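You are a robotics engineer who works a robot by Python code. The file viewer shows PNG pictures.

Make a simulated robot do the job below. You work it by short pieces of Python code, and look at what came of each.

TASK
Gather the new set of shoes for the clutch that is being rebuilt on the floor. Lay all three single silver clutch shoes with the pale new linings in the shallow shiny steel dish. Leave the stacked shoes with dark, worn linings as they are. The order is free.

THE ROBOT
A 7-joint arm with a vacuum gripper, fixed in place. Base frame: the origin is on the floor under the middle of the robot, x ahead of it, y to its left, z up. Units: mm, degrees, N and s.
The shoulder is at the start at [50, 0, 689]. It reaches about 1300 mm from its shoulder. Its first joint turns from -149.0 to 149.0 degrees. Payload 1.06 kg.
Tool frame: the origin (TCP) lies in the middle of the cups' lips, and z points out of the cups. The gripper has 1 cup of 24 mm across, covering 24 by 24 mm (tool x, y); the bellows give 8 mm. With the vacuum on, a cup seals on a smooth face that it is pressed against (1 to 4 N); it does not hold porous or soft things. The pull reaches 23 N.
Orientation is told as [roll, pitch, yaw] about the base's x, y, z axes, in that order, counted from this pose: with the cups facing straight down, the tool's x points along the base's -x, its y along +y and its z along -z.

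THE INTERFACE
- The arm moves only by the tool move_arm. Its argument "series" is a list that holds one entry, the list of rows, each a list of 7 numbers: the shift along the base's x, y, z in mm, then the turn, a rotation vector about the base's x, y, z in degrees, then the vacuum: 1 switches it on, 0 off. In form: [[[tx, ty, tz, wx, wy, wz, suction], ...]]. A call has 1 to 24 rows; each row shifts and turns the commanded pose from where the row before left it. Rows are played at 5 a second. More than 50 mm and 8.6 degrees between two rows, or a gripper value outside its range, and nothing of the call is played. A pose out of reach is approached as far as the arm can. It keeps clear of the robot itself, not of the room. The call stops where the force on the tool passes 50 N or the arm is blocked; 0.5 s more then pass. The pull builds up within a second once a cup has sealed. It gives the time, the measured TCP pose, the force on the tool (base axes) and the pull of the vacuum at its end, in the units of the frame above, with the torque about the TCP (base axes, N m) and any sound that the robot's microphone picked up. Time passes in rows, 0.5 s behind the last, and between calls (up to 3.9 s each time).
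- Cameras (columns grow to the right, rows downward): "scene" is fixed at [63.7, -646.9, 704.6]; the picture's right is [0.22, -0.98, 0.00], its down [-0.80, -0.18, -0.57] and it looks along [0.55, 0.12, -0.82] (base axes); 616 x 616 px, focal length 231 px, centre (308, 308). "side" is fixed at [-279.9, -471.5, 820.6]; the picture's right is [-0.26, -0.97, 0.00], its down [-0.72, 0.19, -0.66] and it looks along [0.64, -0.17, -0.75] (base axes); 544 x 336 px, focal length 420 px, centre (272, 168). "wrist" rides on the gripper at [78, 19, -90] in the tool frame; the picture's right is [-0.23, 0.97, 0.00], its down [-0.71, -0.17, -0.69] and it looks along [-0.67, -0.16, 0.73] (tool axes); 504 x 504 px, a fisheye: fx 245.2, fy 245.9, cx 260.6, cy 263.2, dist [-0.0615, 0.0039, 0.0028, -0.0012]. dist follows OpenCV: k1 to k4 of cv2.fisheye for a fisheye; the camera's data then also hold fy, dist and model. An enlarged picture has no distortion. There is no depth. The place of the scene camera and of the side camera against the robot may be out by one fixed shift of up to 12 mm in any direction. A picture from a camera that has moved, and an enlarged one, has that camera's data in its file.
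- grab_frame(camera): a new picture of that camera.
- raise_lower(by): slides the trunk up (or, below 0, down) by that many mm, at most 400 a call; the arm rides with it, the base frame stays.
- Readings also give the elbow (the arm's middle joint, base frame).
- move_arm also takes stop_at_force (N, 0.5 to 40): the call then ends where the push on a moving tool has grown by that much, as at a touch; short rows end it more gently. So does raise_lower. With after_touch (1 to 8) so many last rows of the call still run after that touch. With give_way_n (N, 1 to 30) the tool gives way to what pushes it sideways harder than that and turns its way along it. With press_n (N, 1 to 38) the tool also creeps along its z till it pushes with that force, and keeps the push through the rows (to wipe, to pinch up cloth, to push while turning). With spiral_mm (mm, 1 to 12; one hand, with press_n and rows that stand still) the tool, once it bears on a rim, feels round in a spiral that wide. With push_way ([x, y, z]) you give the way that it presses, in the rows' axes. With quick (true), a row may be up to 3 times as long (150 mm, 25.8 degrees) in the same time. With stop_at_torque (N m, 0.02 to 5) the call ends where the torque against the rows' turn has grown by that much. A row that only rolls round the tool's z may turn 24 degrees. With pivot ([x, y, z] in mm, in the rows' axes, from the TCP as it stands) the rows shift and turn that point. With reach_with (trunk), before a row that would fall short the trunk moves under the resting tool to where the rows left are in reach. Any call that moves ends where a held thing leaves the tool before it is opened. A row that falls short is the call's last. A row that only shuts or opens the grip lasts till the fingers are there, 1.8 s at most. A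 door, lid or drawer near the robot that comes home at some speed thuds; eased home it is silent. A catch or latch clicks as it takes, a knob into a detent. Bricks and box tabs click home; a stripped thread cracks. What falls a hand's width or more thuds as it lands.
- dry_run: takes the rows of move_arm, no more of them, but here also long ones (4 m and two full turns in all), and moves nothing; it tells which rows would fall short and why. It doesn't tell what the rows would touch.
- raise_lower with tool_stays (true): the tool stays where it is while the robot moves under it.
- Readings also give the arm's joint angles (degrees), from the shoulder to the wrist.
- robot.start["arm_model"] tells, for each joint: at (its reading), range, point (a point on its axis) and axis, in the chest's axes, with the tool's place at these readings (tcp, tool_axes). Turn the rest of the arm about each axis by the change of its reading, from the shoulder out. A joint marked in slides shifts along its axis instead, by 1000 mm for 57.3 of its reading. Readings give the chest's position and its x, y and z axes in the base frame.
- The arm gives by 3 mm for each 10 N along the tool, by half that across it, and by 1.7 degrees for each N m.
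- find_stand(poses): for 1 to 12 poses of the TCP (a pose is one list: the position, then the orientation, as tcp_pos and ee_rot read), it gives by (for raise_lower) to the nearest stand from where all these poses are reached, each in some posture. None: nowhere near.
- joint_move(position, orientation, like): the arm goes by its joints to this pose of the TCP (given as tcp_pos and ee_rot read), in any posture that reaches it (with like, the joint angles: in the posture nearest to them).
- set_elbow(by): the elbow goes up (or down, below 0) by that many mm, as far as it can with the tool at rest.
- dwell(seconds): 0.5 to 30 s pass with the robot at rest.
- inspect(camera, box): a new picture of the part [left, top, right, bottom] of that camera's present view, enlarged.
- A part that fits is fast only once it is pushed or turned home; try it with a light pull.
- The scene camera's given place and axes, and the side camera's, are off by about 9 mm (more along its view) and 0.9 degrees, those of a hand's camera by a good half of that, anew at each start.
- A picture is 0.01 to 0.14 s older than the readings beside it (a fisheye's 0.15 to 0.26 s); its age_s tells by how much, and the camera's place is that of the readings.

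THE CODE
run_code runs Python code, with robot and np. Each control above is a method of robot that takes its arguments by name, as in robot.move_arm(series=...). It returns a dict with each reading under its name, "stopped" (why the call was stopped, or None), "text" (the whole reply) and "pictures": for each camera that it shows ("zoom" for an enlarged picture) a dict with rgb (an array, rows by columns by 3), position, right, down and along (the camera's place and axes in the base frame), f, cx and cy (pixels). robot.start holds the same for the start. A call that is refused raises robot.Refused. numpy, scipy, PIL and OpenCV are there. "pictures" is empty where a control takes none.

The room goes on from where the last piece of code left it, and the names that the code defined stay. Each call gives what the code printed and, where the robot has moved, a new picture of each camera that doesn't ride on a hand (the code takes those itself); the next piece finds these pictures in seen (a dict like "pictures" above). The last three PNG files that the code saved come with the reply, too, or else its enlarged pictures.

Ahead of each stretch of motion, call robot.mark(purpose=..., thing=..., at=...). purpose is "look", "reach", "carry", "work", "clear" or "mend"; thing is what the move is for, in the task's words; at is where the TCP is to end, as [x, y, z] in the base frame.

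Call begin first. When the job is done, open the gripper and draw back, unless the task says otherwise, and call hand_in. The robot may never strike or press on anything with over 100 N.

Request:
begin()

```text
The code runs in /workdir/runs/start0.
t: 0.0
tcp_pos: [712.7, -611.7, 238.1]
ee_rot: [0.0, 0.0, 0.0]
wrist_force: [0.4, -0.7, -0.5]
moment: [0.0, 0.02, -0.02]
pull: 0.1
joint angles: [42.7, 74.0, 11.8, 14.4, 0.0, -74.0, -42.7]
elbow: [642.2, -544.0, 457.6]
trunk travel left (down, up): [-184.0, 526.0]
chest position: [0.6, -0.1, 689.4]
chest axes: [[1.0, 0.0002, 0.0], [-0.0002, 1.0, 0.0001], [0.0, -0.0001, 1.0]]
at 0 s; pictures: scene, side
```

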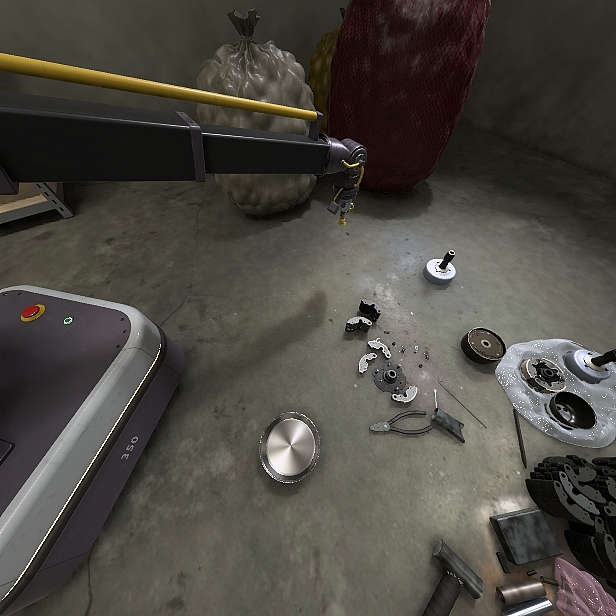

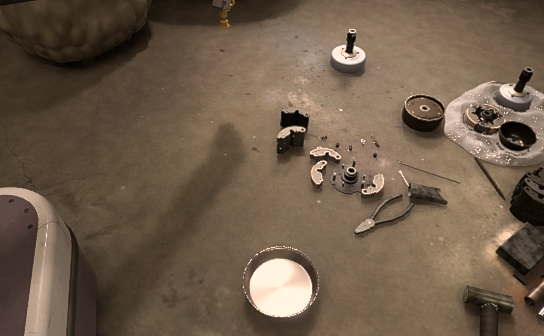

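```python
from PIL import Image
print(robot.start.keys())
print(robot.start['arm_model'])
def save(p,name):
    Image.fromarray(np.asarray(p['rgb']).astype(np.uint8)).save(name)
z1=robot.inspect(camera='scene',box=[335,290,445,410])['pictures']['zoom']
z2=robot.inspect(camera='side',box=[270,100,400,210])['pictures']['zoom']
w0=robot.grab_frame(camera='wrist')['pictures']['wrist']
for z in (z1,z2,w0): print({k:(v if k!='rgb' else v.shape) for k,v in z.items()})
save(z1,'z1.png');save(z2,'z2.png');save(w0,'w0.png')
```

```text
dict_keys(['stopped', 'text', 't', 'tcp_pos', 'ee_rot', 'wrist_force', 'moment', 'pull', 'joint angles', 'elbow', 'trunk travel left (down, up)', 'chest position', 'chest axes', 'pictures', 'arm_model'])
{'at': [42.71, 74.01, 11.81, 14.45, 0.0, -74.01, -42.72], 'range': [[-147.0, 147.0], [38.0, 138.0], [0.0, 18.0], [0.0, 18.0], [-164.0, 164.0], [-115.0, 115.0], [-172.0, 172.0]], 'point': [[50.0, 0.0, -129.9], [50.0, 0.0, 0.1], [449.9, -369.1, -155.9], [642.2, -546.6, -230.9], [642.2, -546.6, -230.9], [712.8, -611.8, -258.4], [712.8, -611.8, -323.4]], 'axis': [[0.0, -0.0001, -1.0], [-0.6782, -0.7348, 0.0], [0.7064, -0.652, -0.2755], [0.7064, -0.652, -0.2755], [0.7064, -0.652, -0.2755], [-0.6782, -0.7348, 0.0], [0.0, -0.0001, -1.0]], 'slides': [False, False, True, True, False, False, False], 'tcp': [712.8, -611.8, -451.4], 'tool_axes': [[-1.0, -0.0002, 0.0], [-0.0002, 1.0, -0.0001], [0.0, -0.0001, -1.0]]}
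{'position': array([  63.7, -646.9,  704.6]), 'right': array([ 0.2182, -0.9759,  0.    ]), 'down': array([-0.8038, -0.1798, -0.5671]), 'along': array([ 0.5534,  0.1238, -0.8236]), 'f': 1183.6, 'cx': -112.9, 'cy': 92.4, 'age_s': 0.03, 'rgb': (616, 616, 3)}
{'position': array([-279.9, -471.5,  820.6]), 'right': array([-0.2576, -0.9663,  0.    ]), 'down': array([-0.7231,  0.1927, -0.6633]), 'along': array([ 0.6409, -0.1708, -0.7484]), 'f': 1283.8, 'cx': 79.6, 'cy': 207.7, 'age_s': 0.053, 'rgb': (336, 544, 3)}
{'position': array([ 635.1, -593.1,  326.5]), 'right': array([ 0.2347,  0.972 , -0.0011]), 'down': array([ 0.7078, -0.1701,  0.6857]), 'along': array([ 0.6663, -0.1617, -0.728 ]), 'f': 245.2, 'cx': 260.6, 'cy': 263.2, 'fy': 245.9, 'dist': array([-0.0615,  0.0039,  0.0028, -0.0012]), 'model': 'fisheye', 'age_s': 0.203, 'rgb': (504, 504, 3)}
at 0 s; pictures: z1.png, z2.png, w0.png
```

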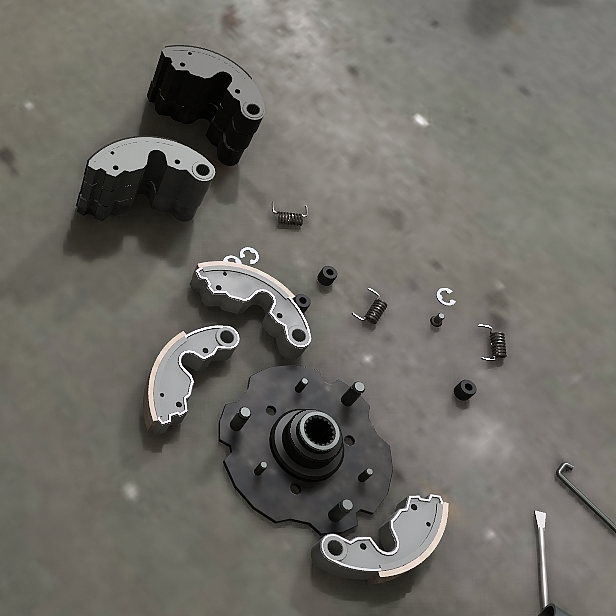

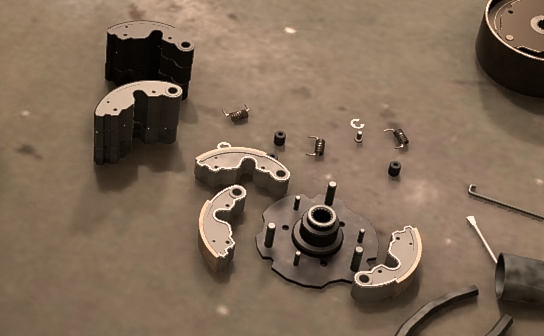

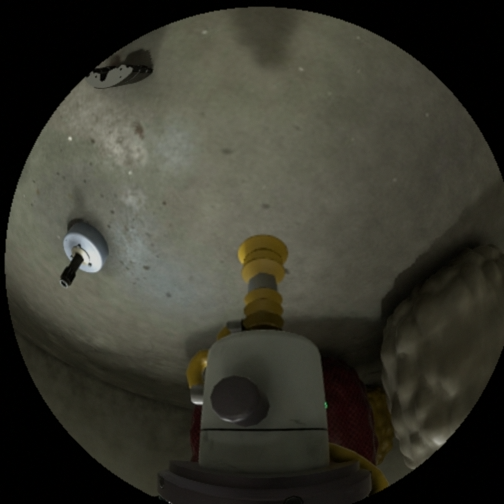

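```python
def zoom(cam,box): return robot.inspect(camera=cam,box=box)['pictures']['zoom']
zA=zoom('scene',[362,332,396,366]);zB=zoom('scene',[350,346,384,380]);zC=zoom('scene',[387,378,421,412])
for z,n in ((zA,'zA'),(zB,'zB'),(zC,'zC')):
    save(z,n+'.png');print({k:(v if k!='rgb' else v.shape) for k,v in z.items()})
```

```text
{'position': array([  63.7, -646.9,  704.6]), 'right': array([ 0.2182, -0.9759,  0.    ]), 'down': array([-0.8038, -0.1798, -0.5671]), 'along': array([ 0.5534,  0.1238, -0.8236]), 'f': 3689.1, 'cx': -828.0, 'cy': -348.0, 'age_s': 0.03, 'rgb': (616, 616, 3)}
{'position': array([  63.7, -646.9,  704.6]), 'right': array([ 0.2182, -0.9759,  0.    ]), 'down': array([-0.8038, -0.1798, -0.5671]), 'along': array([ 0.5534,  0.1238, -0.8236]), 'f': 3689.1, 'cx': -636.0, 'cy': -572.0, 'age_s': 0.03, 'rgb': (616, 616, 3)}
{'position': array([  63.7, -646.9,  704.6]), 'right': array([ 0.2182, -0.9759,  0.    ]), 'down': array([-0.8038, -0.1798, -0.5671]), 'along': array([ 0.5534,  0.1238, -0.8236]), 'f': 3689.1, 'cx': -1228.0, 'cy': -1084.0, 'age_s': 0.03, 'rgb': (616, 616, 3)}
at 0 s; pictures: zA.png, zB.png, zC.png
```

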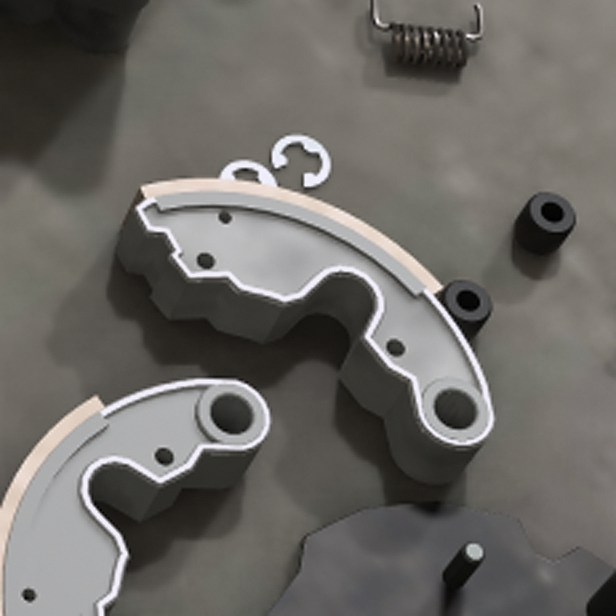

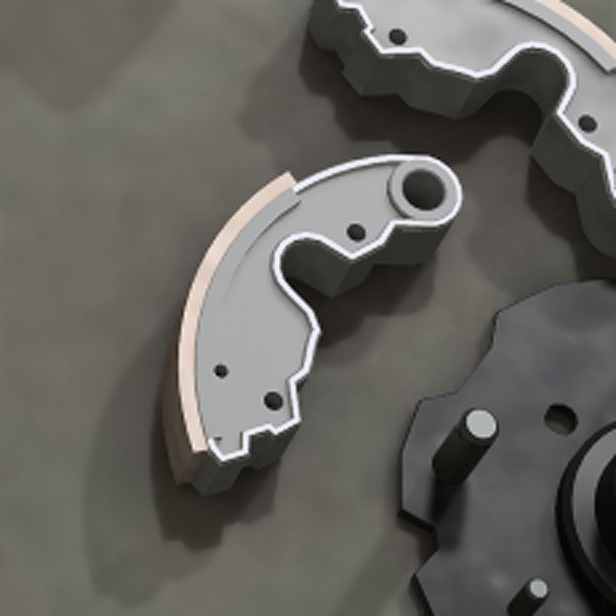

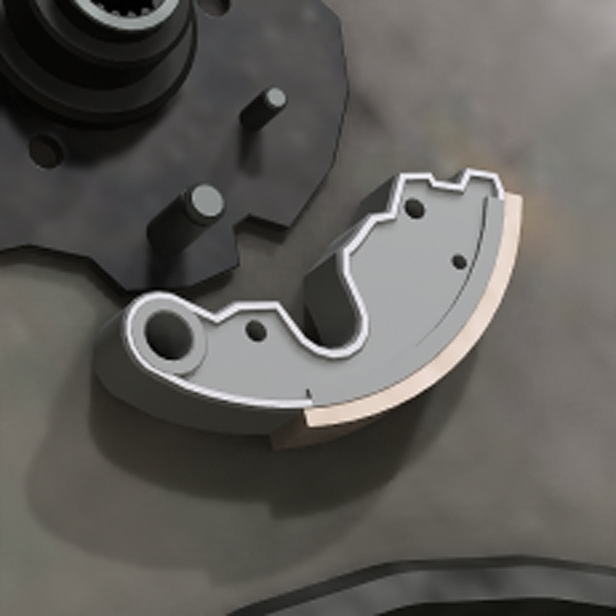

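```python
sA=zoom('side',[303,142,345,168]);sB=zoom('side',[298,158,340,190]);sC=zoom('side',[352,170,394,198])
for z,n in ((sA,'sA'),(sB,'sB'),(sC,'sC')):
    Image.fromarray(z['rgb']).resize((1088,672),Image.BICUBIC).save(n+'.png');print({k:(v if k!='rgb' else v.shape) for k,v in z.items()})
```

```text
{'position': array([-279.9, -471.5,  820.6]), 'right': array([-0.2576, -0.9663,  0.    ]), 'down': array([-0.7231,  0.1927, -0.6633]), 'along': array([ 0.6409, -0.1708, -0.7484]), 'f': 5431.6, 'cx': -400.0, 'cy': 336.0, 'age_s': 0.053, 'rgb': (336, 544, 3)}
{'position': array([-279.9, -471.5,  820.6]), 'right': array([-0.2576, -0.9663,  0.    ]), 'down': array([-0.7231,  0.1927, -0.6633]), 'along': array([ 0.6409, -0.1708, -0.7484]), 'f': 4413.2, 'cx': -221.5, 'cy': 105.0, 'age_s': 0.053, 'rgb': (336, 544, 3)}
{'position': array([-279.9, -471.5,  820.6]), 'right': array([-0.2576, -0.9663,  0.    ]), 'down': array([-0.7231,  0.1927, -0.6633]), 'along': array([ 0.6409, -0.1708, -0.7484]), 'f': 5043.6, 'cx': -940.0, 'cy': -24.0, 'age_s': 0.053, 'rgb': (336, 544, 3)}
at 0 s; pictures: sA.png, sB.png, sC.png
```

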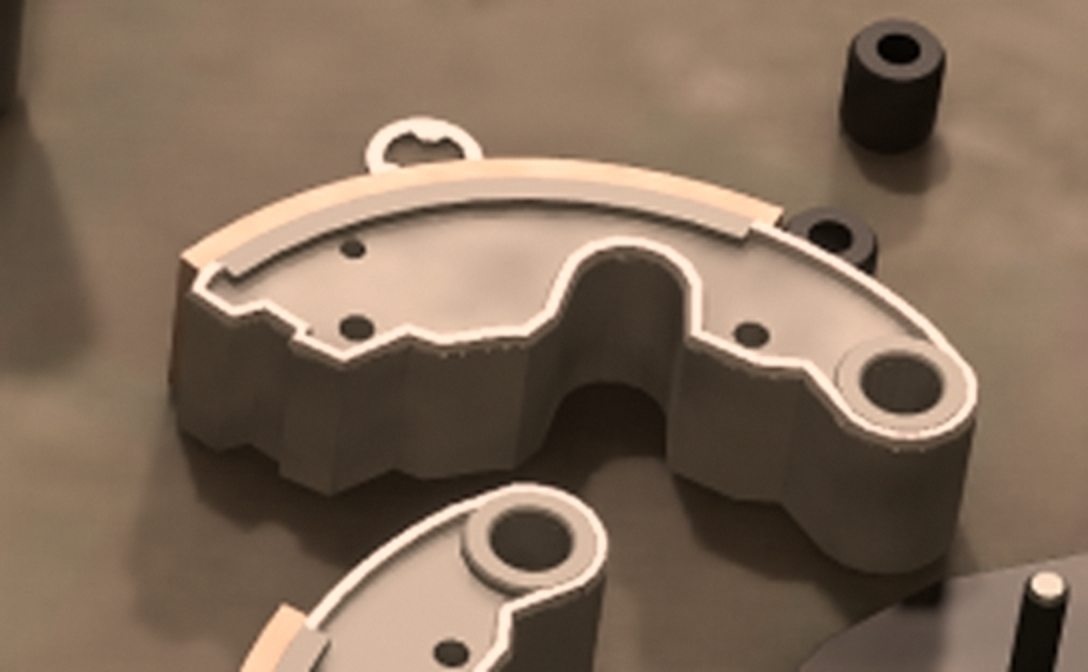

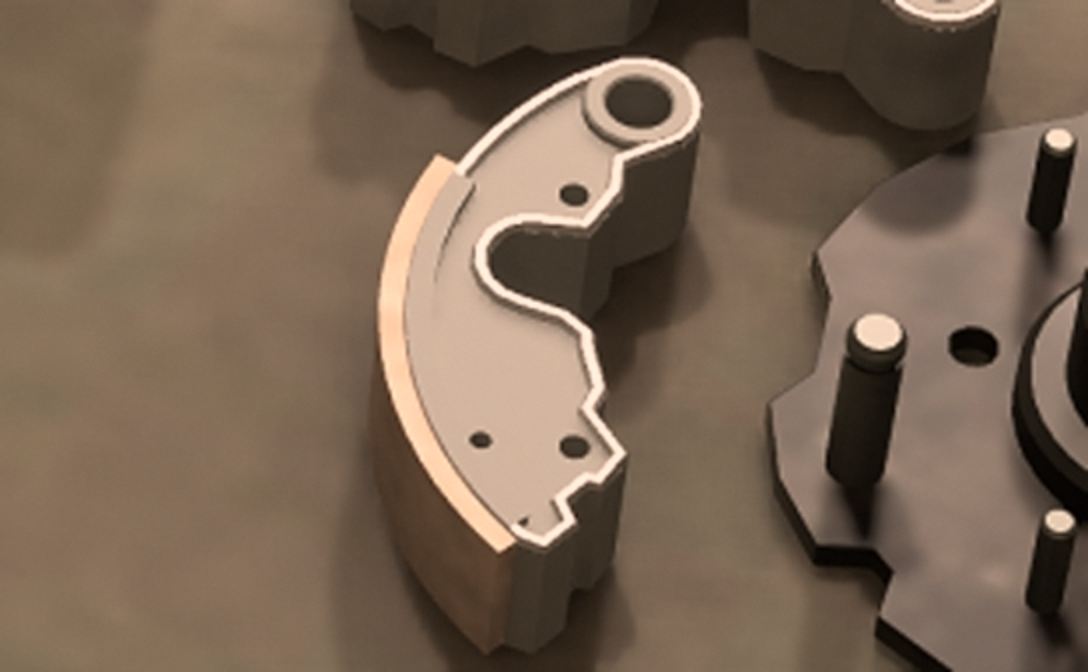

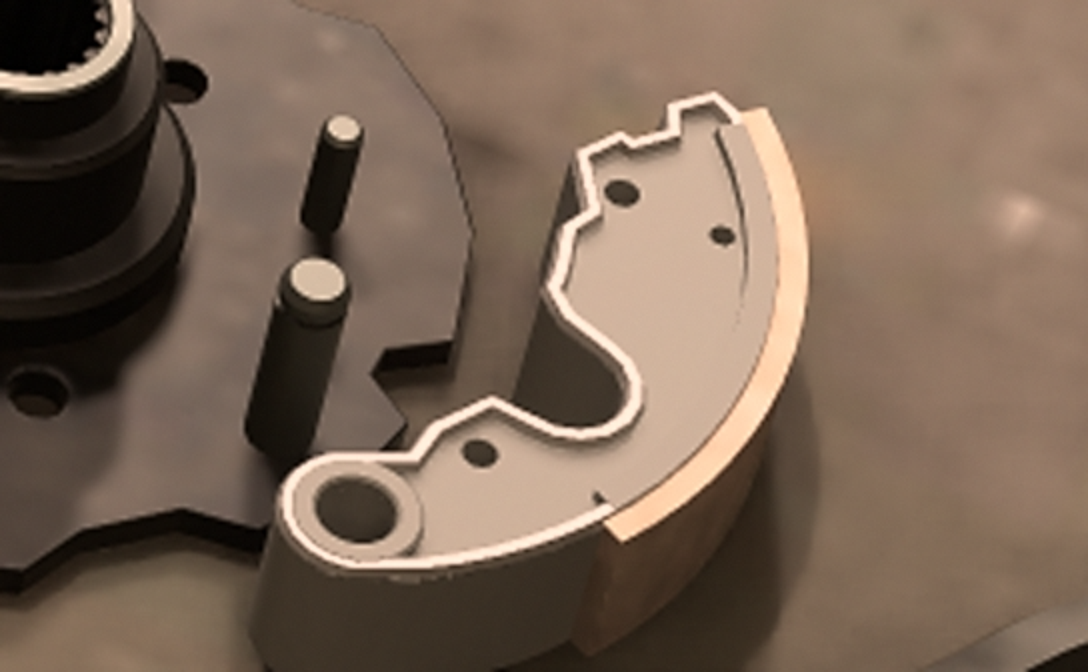

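```python
import cv2
def ray(p,u,v):
    if p.get('model')=='fisheye':
        K=np.array([[p['f'],0,p['cx']],[0,p['fy'],p['cy']],[0,0,1]])
        x,y=cv2.fisheye.undistortPoints(np.array([[[u,v]]],float),K,np.array(p['dist']))[0,0]
    else:
        x=(u-p['cx'])/p['f'];y=(v-p['cy'])/p['f']
    d=p['along']+x*p['right']+y*p['down'];return np.array(p['position'],float),d/np.linalg.norm(d)
def onz(p,u,v,z):
    o,d=ray(p,u,v);return o+d*(z-o[2])/d[2]
def tri(rs):
    A=np.zeros((3,3));b=np.zeros(3)
    for o,d in rs:
        M=np.eye(3)-np.outer(d,d);A+=M;b+=M@o
    X=np.linalg.solve(A,b)
    return X,[np.linalg.norm(np.cross(X-o,d)) for o,d in rs]
def proj(p,X):
    d=np.array(X)-p['position'];x=d@p['right'];y=d@p['down'];z=d@p['along']
    if p.get('model')=='fisheye':
        r=np.hypot(x,y);th=np.arctan2(r,z);k=p['dist'];td=th*(1+k[0]*th**2+k[1]*th**4+k[2]*th**6+k[3]*th**8)
        return np.stack([p['cx']+p['f']*td*x/r,p['cy']+p['fy']*td*y/r],-1)
    return np.stack([p['cx']+p['f']*x/z,p['cy']+p['f']*y/z],-1)
np.set_printoptions(precision=1,suppress=True)
# pivot, mid hole, inner hole, outer small hole
obs={'A':(zA,[(455.5,409),(396,348),(205.5,261),(224.5,217.5)],sA,[(902,383),(751,334),(356,327),(352,248)]),
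'B':(zB,[(424,190),(356,232),(273.5,401),(221,371)],sB,[(639,102),(574,194),(574,446),(480,439)]),
'C':(zC,[(169.5,335),(256,331),(415,208.5),(459.5,262)],sC,[(356,509),(480,453),(622,192),(722,235)])}
for k,(a,pa,b,pb) in obs.items():
    for i in range(4):
        X,e=tri([ray(a,*pa[i]),ray(b,pb[i][0]/2,pb[i][1]/2)]);print(k,i,X,np.array(e),onz(a,*pa[i],25),onz(b,pb[i][0]/2,pb[i][1]/2,25))
zT=zoom('scene',[325,195,361,231]);sT=zoom('side',[200,0,250,32])
print(proj(zT,robot.start['tcp_pos']),proj(sT,robot.start['tcp_pos'])*2)
save(zT,'zT.png');Image.fromarray(sT['rgb']).resize((1088,672),Image.BICUBIC).save('sT.png')
zD=zoom('scene',[245,402,335,492]);save(zD,'zD.png')
```

```text
A 0 [ 405.4 -833.1   12.8] [0.3 0.3] [ 399.4 -829.5   25. ] [ 394.9 -827.9   25. ]
A 1 [ 416.7 -821.2   11.7] [0.2 0.2] [ 410.  -817.7   25. ] [ 405.1 -815.6   25. ]
A 2 [ 427.2 -782.2   12.6] [0.1 0.1] [ 420.7 -779.7   25. ] [ 416.3 -777.5   25. ]
A 3 [ 437.9 -785.4   12.6] [0.1 0.1] [ 431.2 -782.9   25. ] [ 426.8 -780.7   25. ]
B 0 [ 394.4 -789.4   13.2] [0.2 0.2] [ 388.8 -786.9   25. ] [ 384.5 -784.9   25. ]
B 1 [ 383.1 -777.1   11.9] [0.2 0.2] [ 377.2 -774.5   25. ] [ 372.3 -772.3   25. ]
B 2 [ 345.  -763.9   11.7] [0.1 0.1] [ 339.7 -761.6   25. ] [ 334.7 -759.1   25. ]
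B 3 [ 348.8 -753.4   11.9] [0. 0.] [ 343.4 -751.4   25. ] [ 338.6 -748.8   25. ]
C 0 [ 281.2 -857.1   11. ] [0.5 0.5] [ 276.9 -852.4   25. ] [ 271.3 -850.9   25. ]
C 1 [ 285.7 -872.9    9.5] [0.6 0.6] [ 281.  -867.4   25. ] [ 274.8 -865.9   25. ]
C 2 [ 314.3 -901.6    9.7] [0.6 0.6] [ 309.  -895.4   25. ] [ 302.9 -894.1   25. ]
C 3 [ 306.3 -909.4    9.5] [0.6 0.6] [ 301.1 -902.9   25. ] [ 294.9 -901.6   25. ]
[277.2 528.2] [562.9 641.9]
at 0 s; pictures: zT.png, sT.png, zD.png
```

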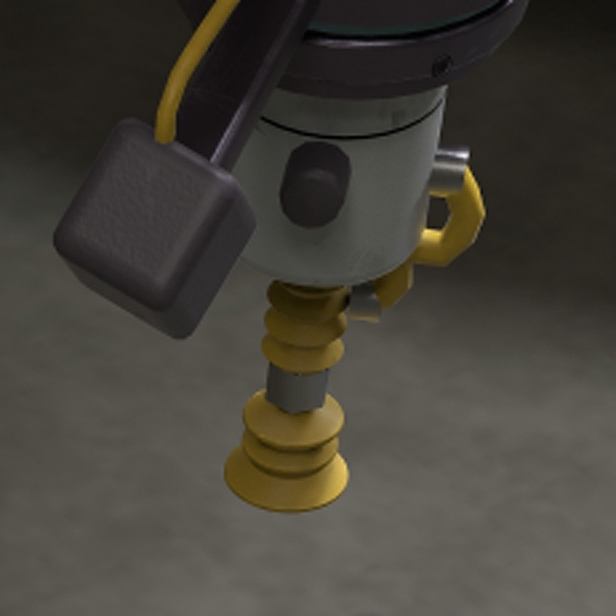

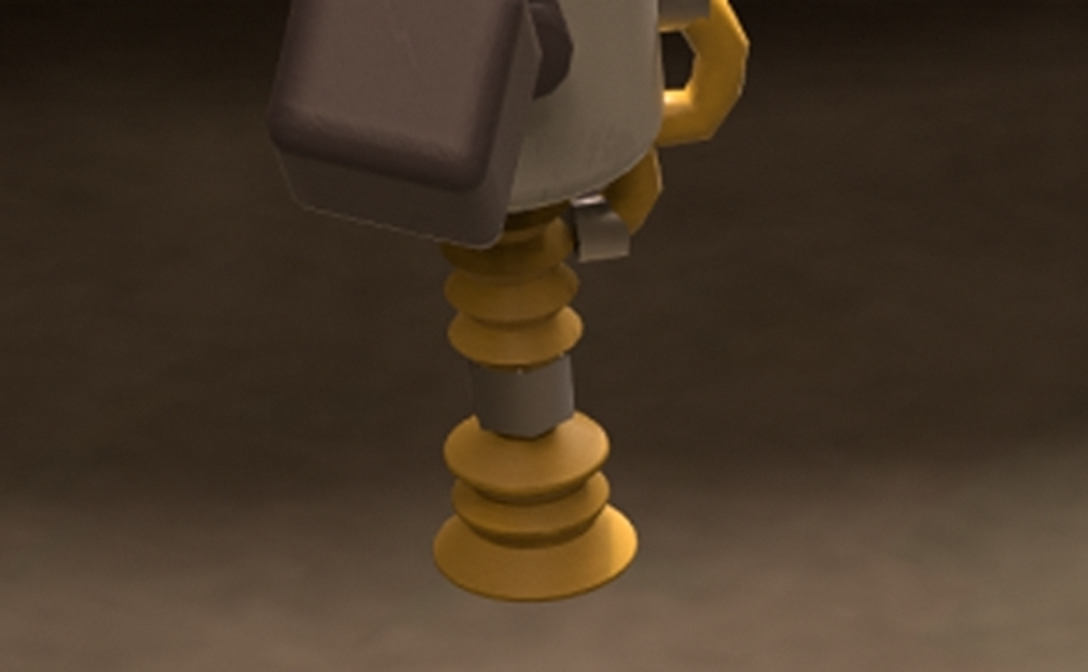

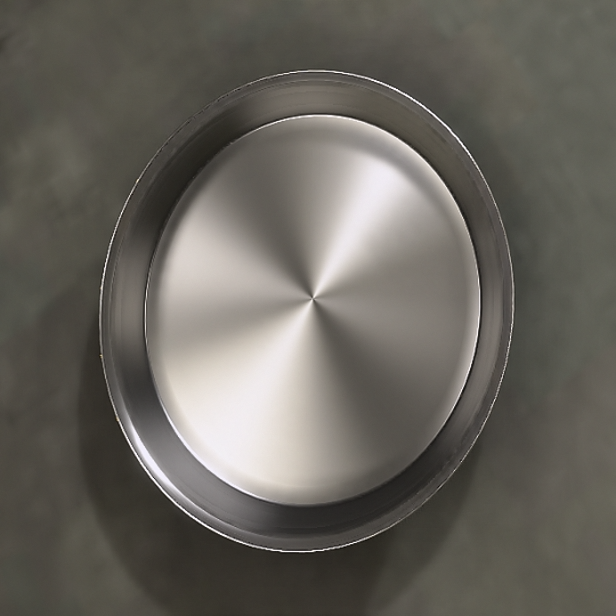

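```python
def ortho(p,c,z,half=45,s=8):
    n=int(2*half*s);g=(np.arange(n)+.5)/s-half
    # picture: up = +x, left = +y
    X=c[0]-g[:,None]+0*g[None,:];Y=c[1]-g[None,:]+0*g[:,None]
    uv=proj(p,np.stack([X,Y,np.full_like(X,z)],-1)).astype(np.float32)-0.5
    return cv2.remap(np.ascontiguousarray(p['rgb']),uv[...,0],uv[...,1],cv2.INTER_CUBIC)
ims=[ortho(zA,(425,-803),13),ortho(zB,(368,-770),13),ortho(zC,(297,-885),11)]
Image.fromarray(np.hstack(ims)).save('o.png')
sD=zoom('side',[225,238,340,326]);Image.fromarray(sD['rgb']).resize((1088,672),Image.BICUBIC).save('sD.png')
print(onz(zD,313,298,-8))
wz=zoom('wrist',[220,215,305,300]);save(wz,'wz.png');print({k:(v if k!='rgb' else v.shape) for k,v in wz.items()},proj(wz,robot.start['tcp_pos']))
```

```text
[  99.  -591.9   -8. ]
{'position': array([ 635.1, -593.1,  326.5]), 'right': array([ 0.2,  1. , -0. ]), 'down': array([ 0.7, -0.2,  0.7]), 'along': array([ 0.7, -0.2, -0.7]), 'f': 1413.9, 'cx': 240.2, 'cy': 286.5, 'age_s': 0.203, 'rgb': (504, 504, 3)} [242.9 256.5]
at 0 s; pictures: sD.png, wz.png
```

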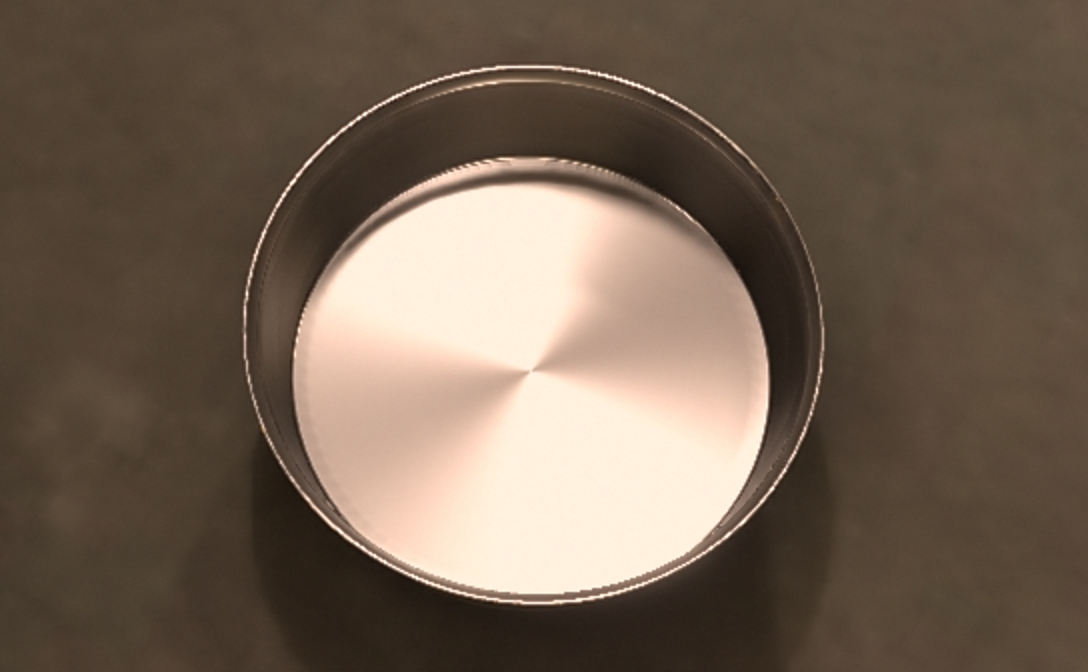

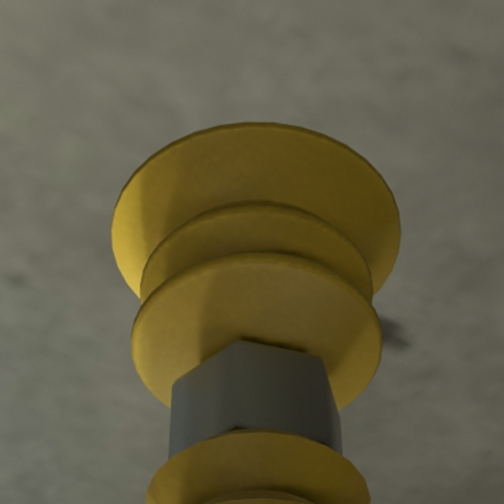

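View /workdir/runs/start0/o.png

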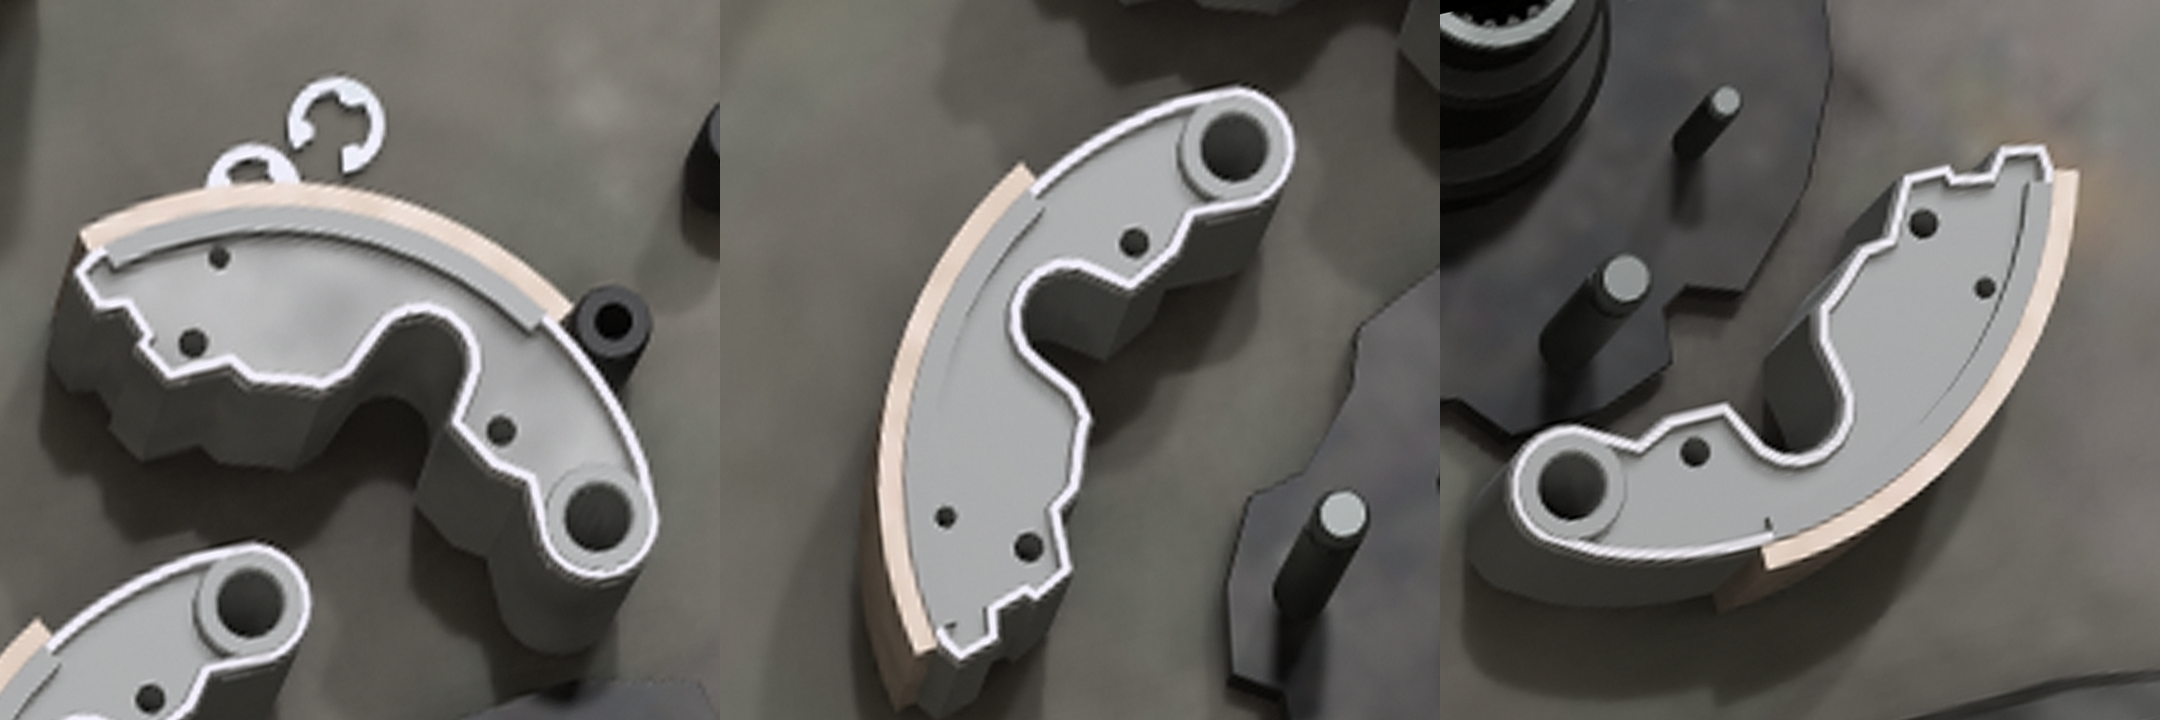

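```python
from scipy.spatial.transform import Rotation as Rot
from scipy.optimize import least_squares
print(tri([ray(zD,313,298),ray(sD,532/2,371/2)]))
z0=tri([ray(zD,313,298),ray(sD,532/2,371/2)])[0][2]
def fitc(pts):
    def r(q): return [np.linalg.norm(onz(p,u,v,q[2])[:2]-q[:2])-q[3] for p,u,v in pts]
    s=least_squares(r,[100,-590,0,70]);return s.x,np.abs(s.fun).max()
print('rim',fitc([(zD,320,70),(zD,100,320),(zD,514,295),(zD,298,552),(sD,535/2,66/2),(sD,244/2,335/2),(sD,823/2,335/2),(sD,535/2,604/2)]))
print('bottom',fitc([(zD,322,115),(zD,146,315),(zD,481,300),(zD,305,505),(sD,530/2,157/2),(sD,293/2,378/2),(sD,770/2,380/2)]))
print('stack',tri([ray(z1,203,171),ray(z2,173,90.5)]),tri([ray(z1,254,109),ray(z2,185.5,45)]),'hub',tri([ray(z1,319,430),ray(z2,321,216)]))
print(robot.dry_run(series=[[[430-712.7,-794+611.7,100-238.1,0,0,55,0],[0,0,-82,0,0,0,0],[0,0,90,0,0,0,0],[-290,170,0,0,0,-10,0],[0,0,-88,0,0,0,0]]])['text'])
# more floor landmarks for the wrist camera from where it stands
wS=zoom('wrist',[75,35,165,125]);save(wS,'wS.png')
```

```text
(array([  98.8, -592.1,   -1.2]), [np.float64(0.37161520485085486), np.float64(0.3716152048508544)])
rim (array([  98.5, -592. ,   30. ,   76.6]), np.float64(0.9575233847904769))
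bottom (array([  99. , -592.3,   -0. ,   64.6]), np.float64(1.1941602550649293))
stack (array([ 482.7, -758.3,   58.2]), [np.float64(0.1279233645023563), np.float64(0.1279233645024904)]) (array([ 540.6, -788.6,   54.3]), [np.float64(0.003680763811169412), np.float64(0.0036807638109884475)]) hub (array([ 342.7, -843.2,   23.5]), [np.float64(0.2939446105106993), np.float64(0.2939446105108005)])
would fall short: row 5 (row 5: the arm would meet the robot's body; short by 50.0 mm and 0.0 degrees; the last pose is in reach with the trunk moved by -50.0 mm; with reach_with the robot looks for a place from which the rows are in reach)
at 0 s; pictures: scene, side, wS.png
```

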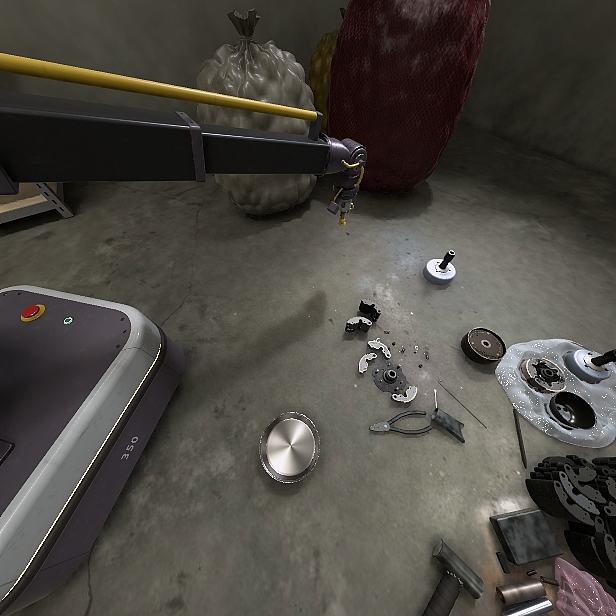

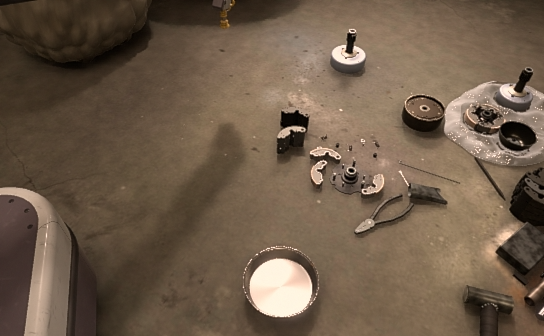

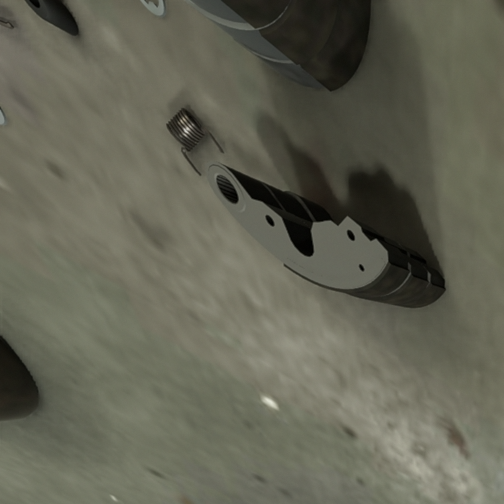

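```python
poses=[[434,-794,12,0,0,55],[360,-758,12,0,0,40],[300,-898,12,0,0,55],[140,-600,15,0,0,50],[95,-545,15,0,0,55],[60,-610,15,0,0,50],[70,-550,15,0,0,50],[95,-545,100,0,0,55]]
r=robot.find_stand(poses=poses);print(r['text'])
for p in poses[3:]: print(p,robot.find_stand(poses=[p])['text'])
```

```text
by: None
[140, -600, 15, 0, 0, 50] by: -100.0
[95, -545, 15, 0, 0, 55] by: None
[60, -610, 15, 0, 0, 50] by: -100.0
[70, -550, 15, 0, 0, 50] by: -100.0
[95, -545, 100, 0, 0, 55] by: -100.0
at 0 s; pictures: scene, side
```

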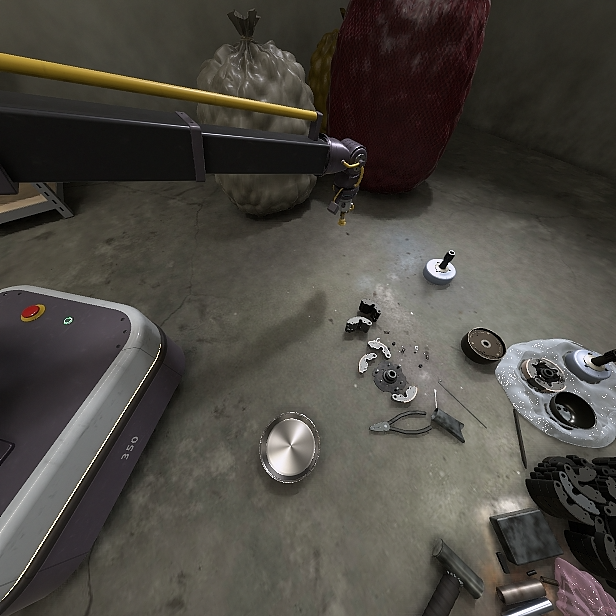

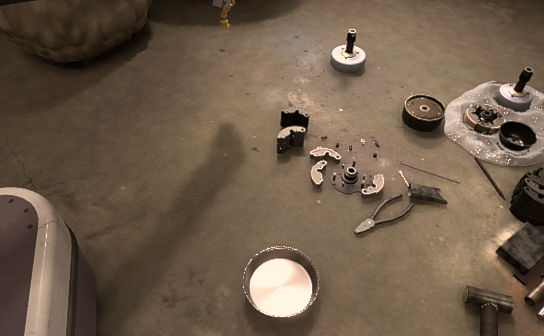

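```python
for yaw in (0,55):
  for y in (-545,-560,-580,-610,-635):
    print(yaw,y,[robot.find_stand(poses=[[x,y,18,0,0,yaw]])['text'] for x in (60,100,140)])
for y in (-550,-570,-600,-630):
    print(y,robot.dry_run(series=[[[100-712.7,y+611.7,0,0,0,0,0],[0,0,-220,0,0,0,0]]])['text'])
```

```text
0 -545 ['by: -100.0', 'by: -100.0', 'by: None']
0 -560 ['by: -100.0', 'by: -100.0', 'by: -100.0']
0 -580 ['by: -100.0', 'by: -100.0', 'by: -100.0']
0 -610 ['by: -100.0', 'by: -100.0', 'by: -100.0']
0 -635 ['by: -100.0', 'by: -100.0', 'by: -100.0']
55 -545 ['by: -100.0', 'by: -100.0', 'by: None']
55 -560 ['by: -100.0', 'by: -100.0', 'by: -100.0']
55 -580 ['by: -100.0', 'by: -100.0', 'by: -100.0']
55 -610 ['by: -100.0', 'by: -100.0', 'by: -100.0']
55 -635 ['by: -100.0', 'by: -100.0', 'by: -100.0']
-550 would fall short: row 2 (row 2: the arm would meet the robot's body; short by 93.0 mm and 0.0 degrees; the last pose is in reach with the trunk moved by -100.0 mm; with reach_with the robot looks for a place from which the rows are in reach)
-570 would fall short: row 2 (row 2: the arm would meet the robot's body; short by 79.0 mm and 0.0 degrees; the last pose is in reach with the trunk moved by -100.0 mm; with reach_with the robot looks for a place from which the rows are in reach)
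-600 would fall short: row 2 (row 2: the arm would meet the robot's body; short by 58.0 mm and 0.0 degrees; the last pose is in reach with the trunk moved by -100.0 mm; with reach_with the robot looks for a place from which the rows are in reach)
-630 would fall short: row 2 (row 2: the arm would meet the robot's body; short by 36.0 mm and 0.0 degrees; the last pose is in reach with the trunk moved by -50.0 mm; with reach_with the robot looks for a place from which the rows are in reach)
at 0 s; pictures: scene, side
```

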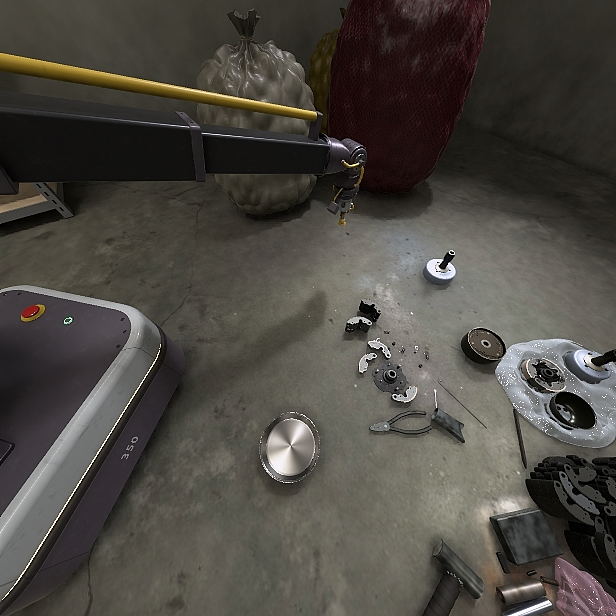

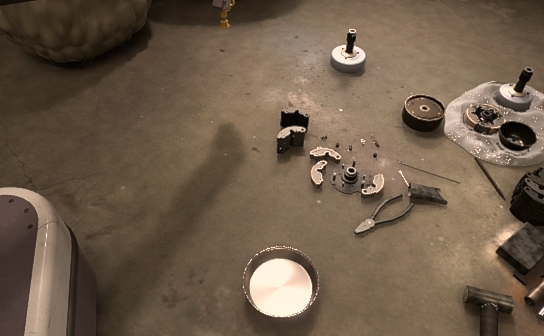

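```python
cmd=np.array(robot.start['tcp_pos'],float);cyaw=0.0;last=robot.start
def show(r): print({k:r[k] for k in ('stopped','t','tcp_pos','ee_rot','wrist_force','moment','pull','joint angles','chest position')})
def rows_for(way,yaw,vac,step=38,nmin=2):
    # smooth curve from the commanded pose through control points (Bezier), eased at both ends
    P=np.array([cmd]+[np.array(w,float) for w in way]);t=np.linspace(0,1,400)
    from scipy.special import comb
    n=len(P)-1;C=sum(comb(n,i)*((1-t)**(n-i)*t**i)[:,None]*P[i] for i in range(n+1))
    s=np.r_[0,np.cumsum(np.linalg.norm(np.diff(C,axis=0),axis=1))];L=s[-1]
    N=int(min(24,max(nmin,np.ceil(1.5*L/step),np.ceil(1.5*abs(yaw-cyaw)/8))))
    u=np.linspace(0,1,N+1);e=3*u**2-2*u**3
    Q=np.stack([np.interp(e*L,s,C[:,k]) for k in range(3)],1);Y=e*(yaw-cyaw)
    return [[*map(float,Q[i+1]-Q[i]),0,0,float(Y[i+1]-Y[i]),vac] for i in range(N)],Q
def go(way,yaw,vac,step=38,nmin=2,**kw):
    global cmd,cyaw,last
    rows,Q=rows_for(way,yaw,vac,step,nmin)
    last=robot.move_arm(series=[rows],**kw);show(last)
    cmd=np.array(way[-1],float) if not last['stopped'] else np.array(last['tcp_pos'],float);cyaw=yaw
    return last
robot.mark(purpose='reach',thing='first new clutch shoe',at=[430,-794,65])
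last=robot.raise_lower(by=-100);show(last)
cmd=np.array(last['tcp_pos'],float)
way=[[470,-770,138],[432,-793,130],[430,-794,65]]
rows,Q=rows_for(way,-60,0);print(Q);d=robot.dry_run(series=[rows]);print(d['text'])
if not last['stopped'] and 'would fall short: row' not in d['text']:
    go(way,-60,0)
    w1=robot.grab_frame(camera='wrist')['pictures']['wrist'];save(w1,'w1.png')
```

```text
{'stopped': None, 't': 1.8, 'tcp_pos': [713.3, -611.3, 138.9], 'ee_rot': [0.0, 0.0, 0.0], 'wrist_force': [-0.7, -0.9, -0.2], 'moment': [0.01, 0.0, -0.01], 'pull': 0.0, 'joint angles': [42.7, 73.9, 11.8, 14.5, 0.0, -73.9, -42.7], 'chest position': [-0.1, 0.1, 592.0]}
[[ 713.3 -611.3  138.9]
 [ 709.3 -613.9  138.9]
 [ 698.1 -621.2  138.8]
 [ 680.8 -632.5  138.7]
 [ 658.6 -647.   138.5]
 [ 632.4 -664.   138.2]
 [ 603.4 -682.8  137.5]
 [ 572.8 -702.7  136.4]
 [ 541.6 -722.9  134.6]
 [ 511.  -742.6  131.5]
 [ 482.3 -761.1  126.3]
 [ 457.2 -777.1  117.1]
 [ 439.2 -788.4  101.5]
 [ 431.9 -792.9   82.9]
 [ 430.2 -793.9   69.7]
 [ 430.  -794.    65. ]]
every row is in reach
{'stopped': None, 't': 5.1, 'tcp_pos': [428.8, -794.4, 62.6], 'ee_rot': [0.1, -0.2, -59.9], 'wrist_force': [-0.5, -0.6, 0.0], 'moment': [0.05, 0.0, -0.03], 'pull': 0.1, 'joint angles': [64.5, 69.1, 12.0, 14.5, 0.1, -69.0, -4.6], 'chest position': [-0.1, 0.0, 592.0]}
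at 5 s; pictures: scene, side, w1.png
```

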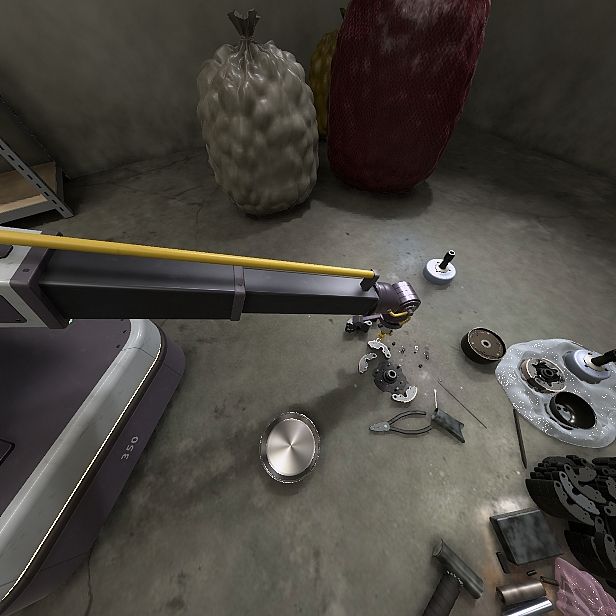

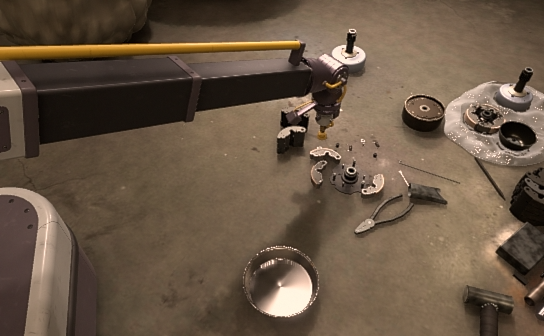

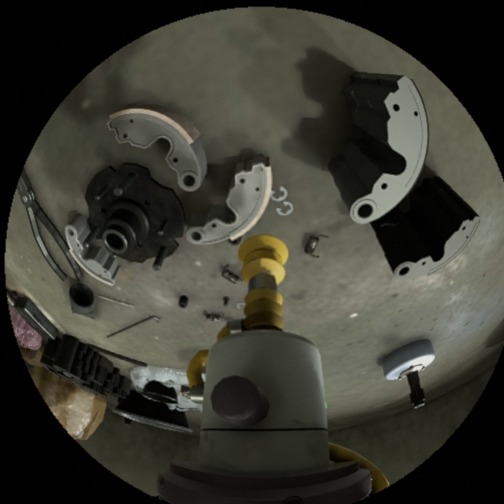

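```python
r=robot.inspect(camera='scene',box=[363,322,401,360]);zT1=r['pictures']['zoom'];print(r['text'])
sT1=zoom('side',[295,125,353,161]);wA1=zoom('wrist',[180,148,292,260])
save(zT1,'zT1.png');Image.fromarray(sT1['rgb']).resize((1088,672),Image.BICUBIC).save('sT1.png');Image.fromarray(wA1['rgb']).resize((1008,1008),Image.BICUBIC).save('wA1.png')
np.set_printoptions(precision=3,suppress=True)
for z in (w1,wA1):print({k:(v if k!='rgb' else v.shape) for k,v in z.items()})
print(proj(zT1,last['tcp_pos']),2*proj(sT1,last['tcp_pos']))
```

```text
16.00 times; it has an f, cx and cy of its own
{'position': array([ 407.9, -716.8,  152.2]), 'right': array([0.959, 0.284, 0.001]), 'down': array([ 0.206, -0.698,  0.686]), 'along': array([ 0.196, -0.657, -0.728]), 'f': 245.2, 'cx': 260.6, 'cy': 263.2, 'fy': 245.9, 'dist': array([-0.061,  0.004,  0.003, -0.001]), 'model': 'fisheye', 'age_s': 0.175, 'rgb': (504, 504, 3)}
{'position': array([ 407.9, -716.8,  152.2]), 'right': array([0.959, 0.284, 0.001]), 'down': array([ 0.206, -0.698,  0.686]), 'along': array([ 0.196, -0.657, -0.728]), 'f': 954.3, 'cx': 365.6, 'cy': 516.4, 'age_s': 0.175, 'rgb': (504, 504, 3)}
[281.722 282.889] [516.765 278.641]
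at 5 s; pictures: zT1.png, sT1.png, wA1.png
```

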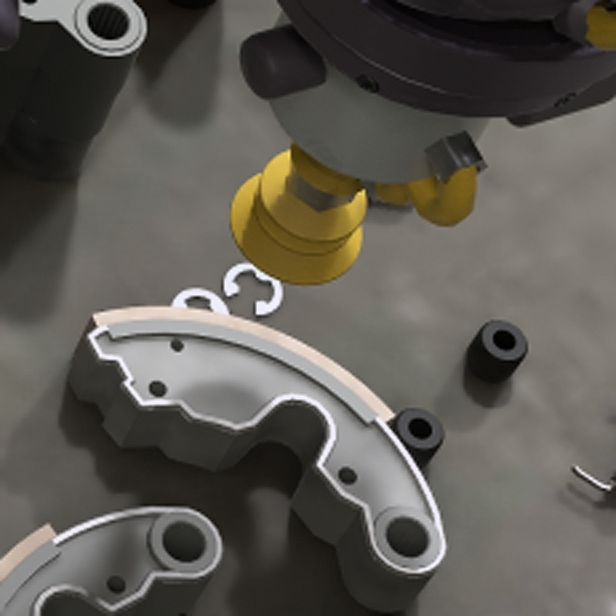

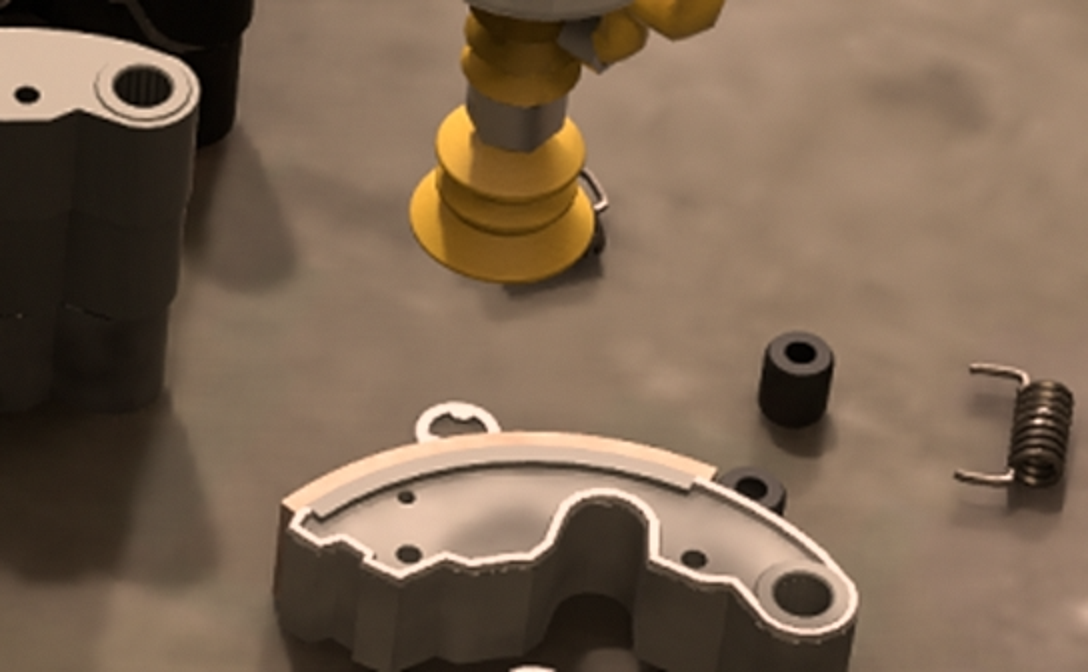

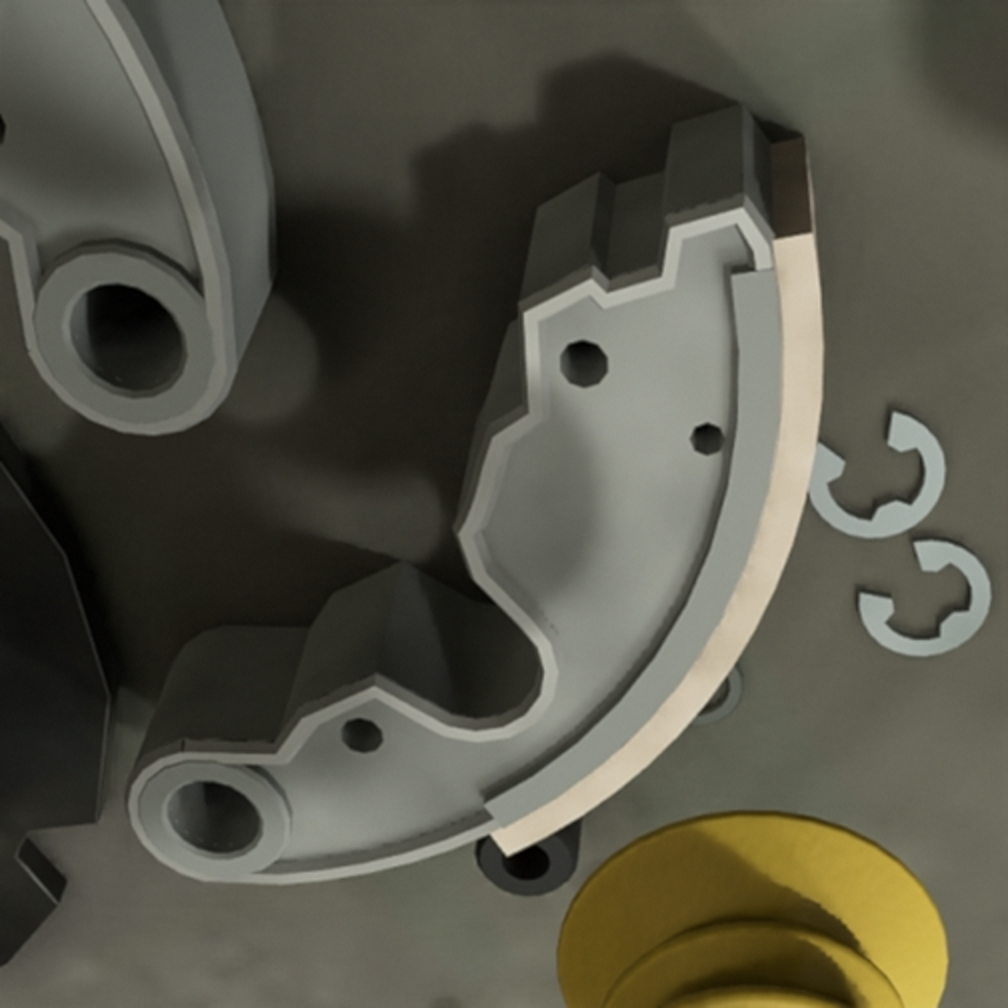

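```python
def save2(z,n): Image.fromarray(z['rgb']).resize((z['rgb'].shape[1]*2,z['rgb'].shape[0]*2),Image.BICUBIC).save(n)
wB1=zoom('wrist',[100,95,212,207]);wS1=zoom('wrist',[330,65,490,285]);wC1=zoom('wrist',[55,200,145,290])
save2(wB1,'wB1.png');save2(wS1,'wS1.png');save2(wC1,'wC1.png')
for z in (wB1,wS1,wC1,wS):print({k:(v if k!='rgb' else v.shape) for k,v in z.items()})
```

```text
{'position': array([ 407.9, -716.8,  152.2]), 'right': array([0.959, 0.284, 0.001]), 'down': array([ 0.206, -0.698,  0.686]), 'along': array([ 0.196, -0.657, -0.728]), 'f': 562.1, 'cx': 614.8, 'cy': 637.2, 'age_s': 0.175, 'rgb': (504, 504, 3)}
{'position': array([ 407.9, -716.8,  152.2]), 'right': array([0.959, 0.284, 0.001]), 'down': array([ 0.206, -0.698,  0.686]), 'along': array([ 0.196, -0.657, -0.728]), 'f': 220.1, 'cx': 31.9, 'cy': 471.8, 'age_s': 0.175, 'rgb': (504, 504, 3)}
{'position': array([ 407.9, -716.8,  152.2]), 'right': array([0.959, 0.284, 0.001]), 'down': array([ 0.206, -0.698,  0.686]), 'along': array([ 0.196, -0.657, -0.728]), 'f': 681.3, 'cx': 857.8, 'cy': 329.7, 'age_s': 0.175, 'rgb': (504, 504, 3)}
{'position': array([ 635.1, -593.1,  326.5]), 'right': array([ 0.235,  0.972, -0.001]), 'down': array([ 0.708, -0.17 ,  0.686]), 'along': array([ 0.666, -0.162, -0.728]), 'f': 303.7, 'cx': 651.1, 'cy': 651.1, 'age_s': 0.203, 'rgb': (504, 504, 3)}
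at 5 s; pictures: wB1.png, wS1.png, wC1.png
```

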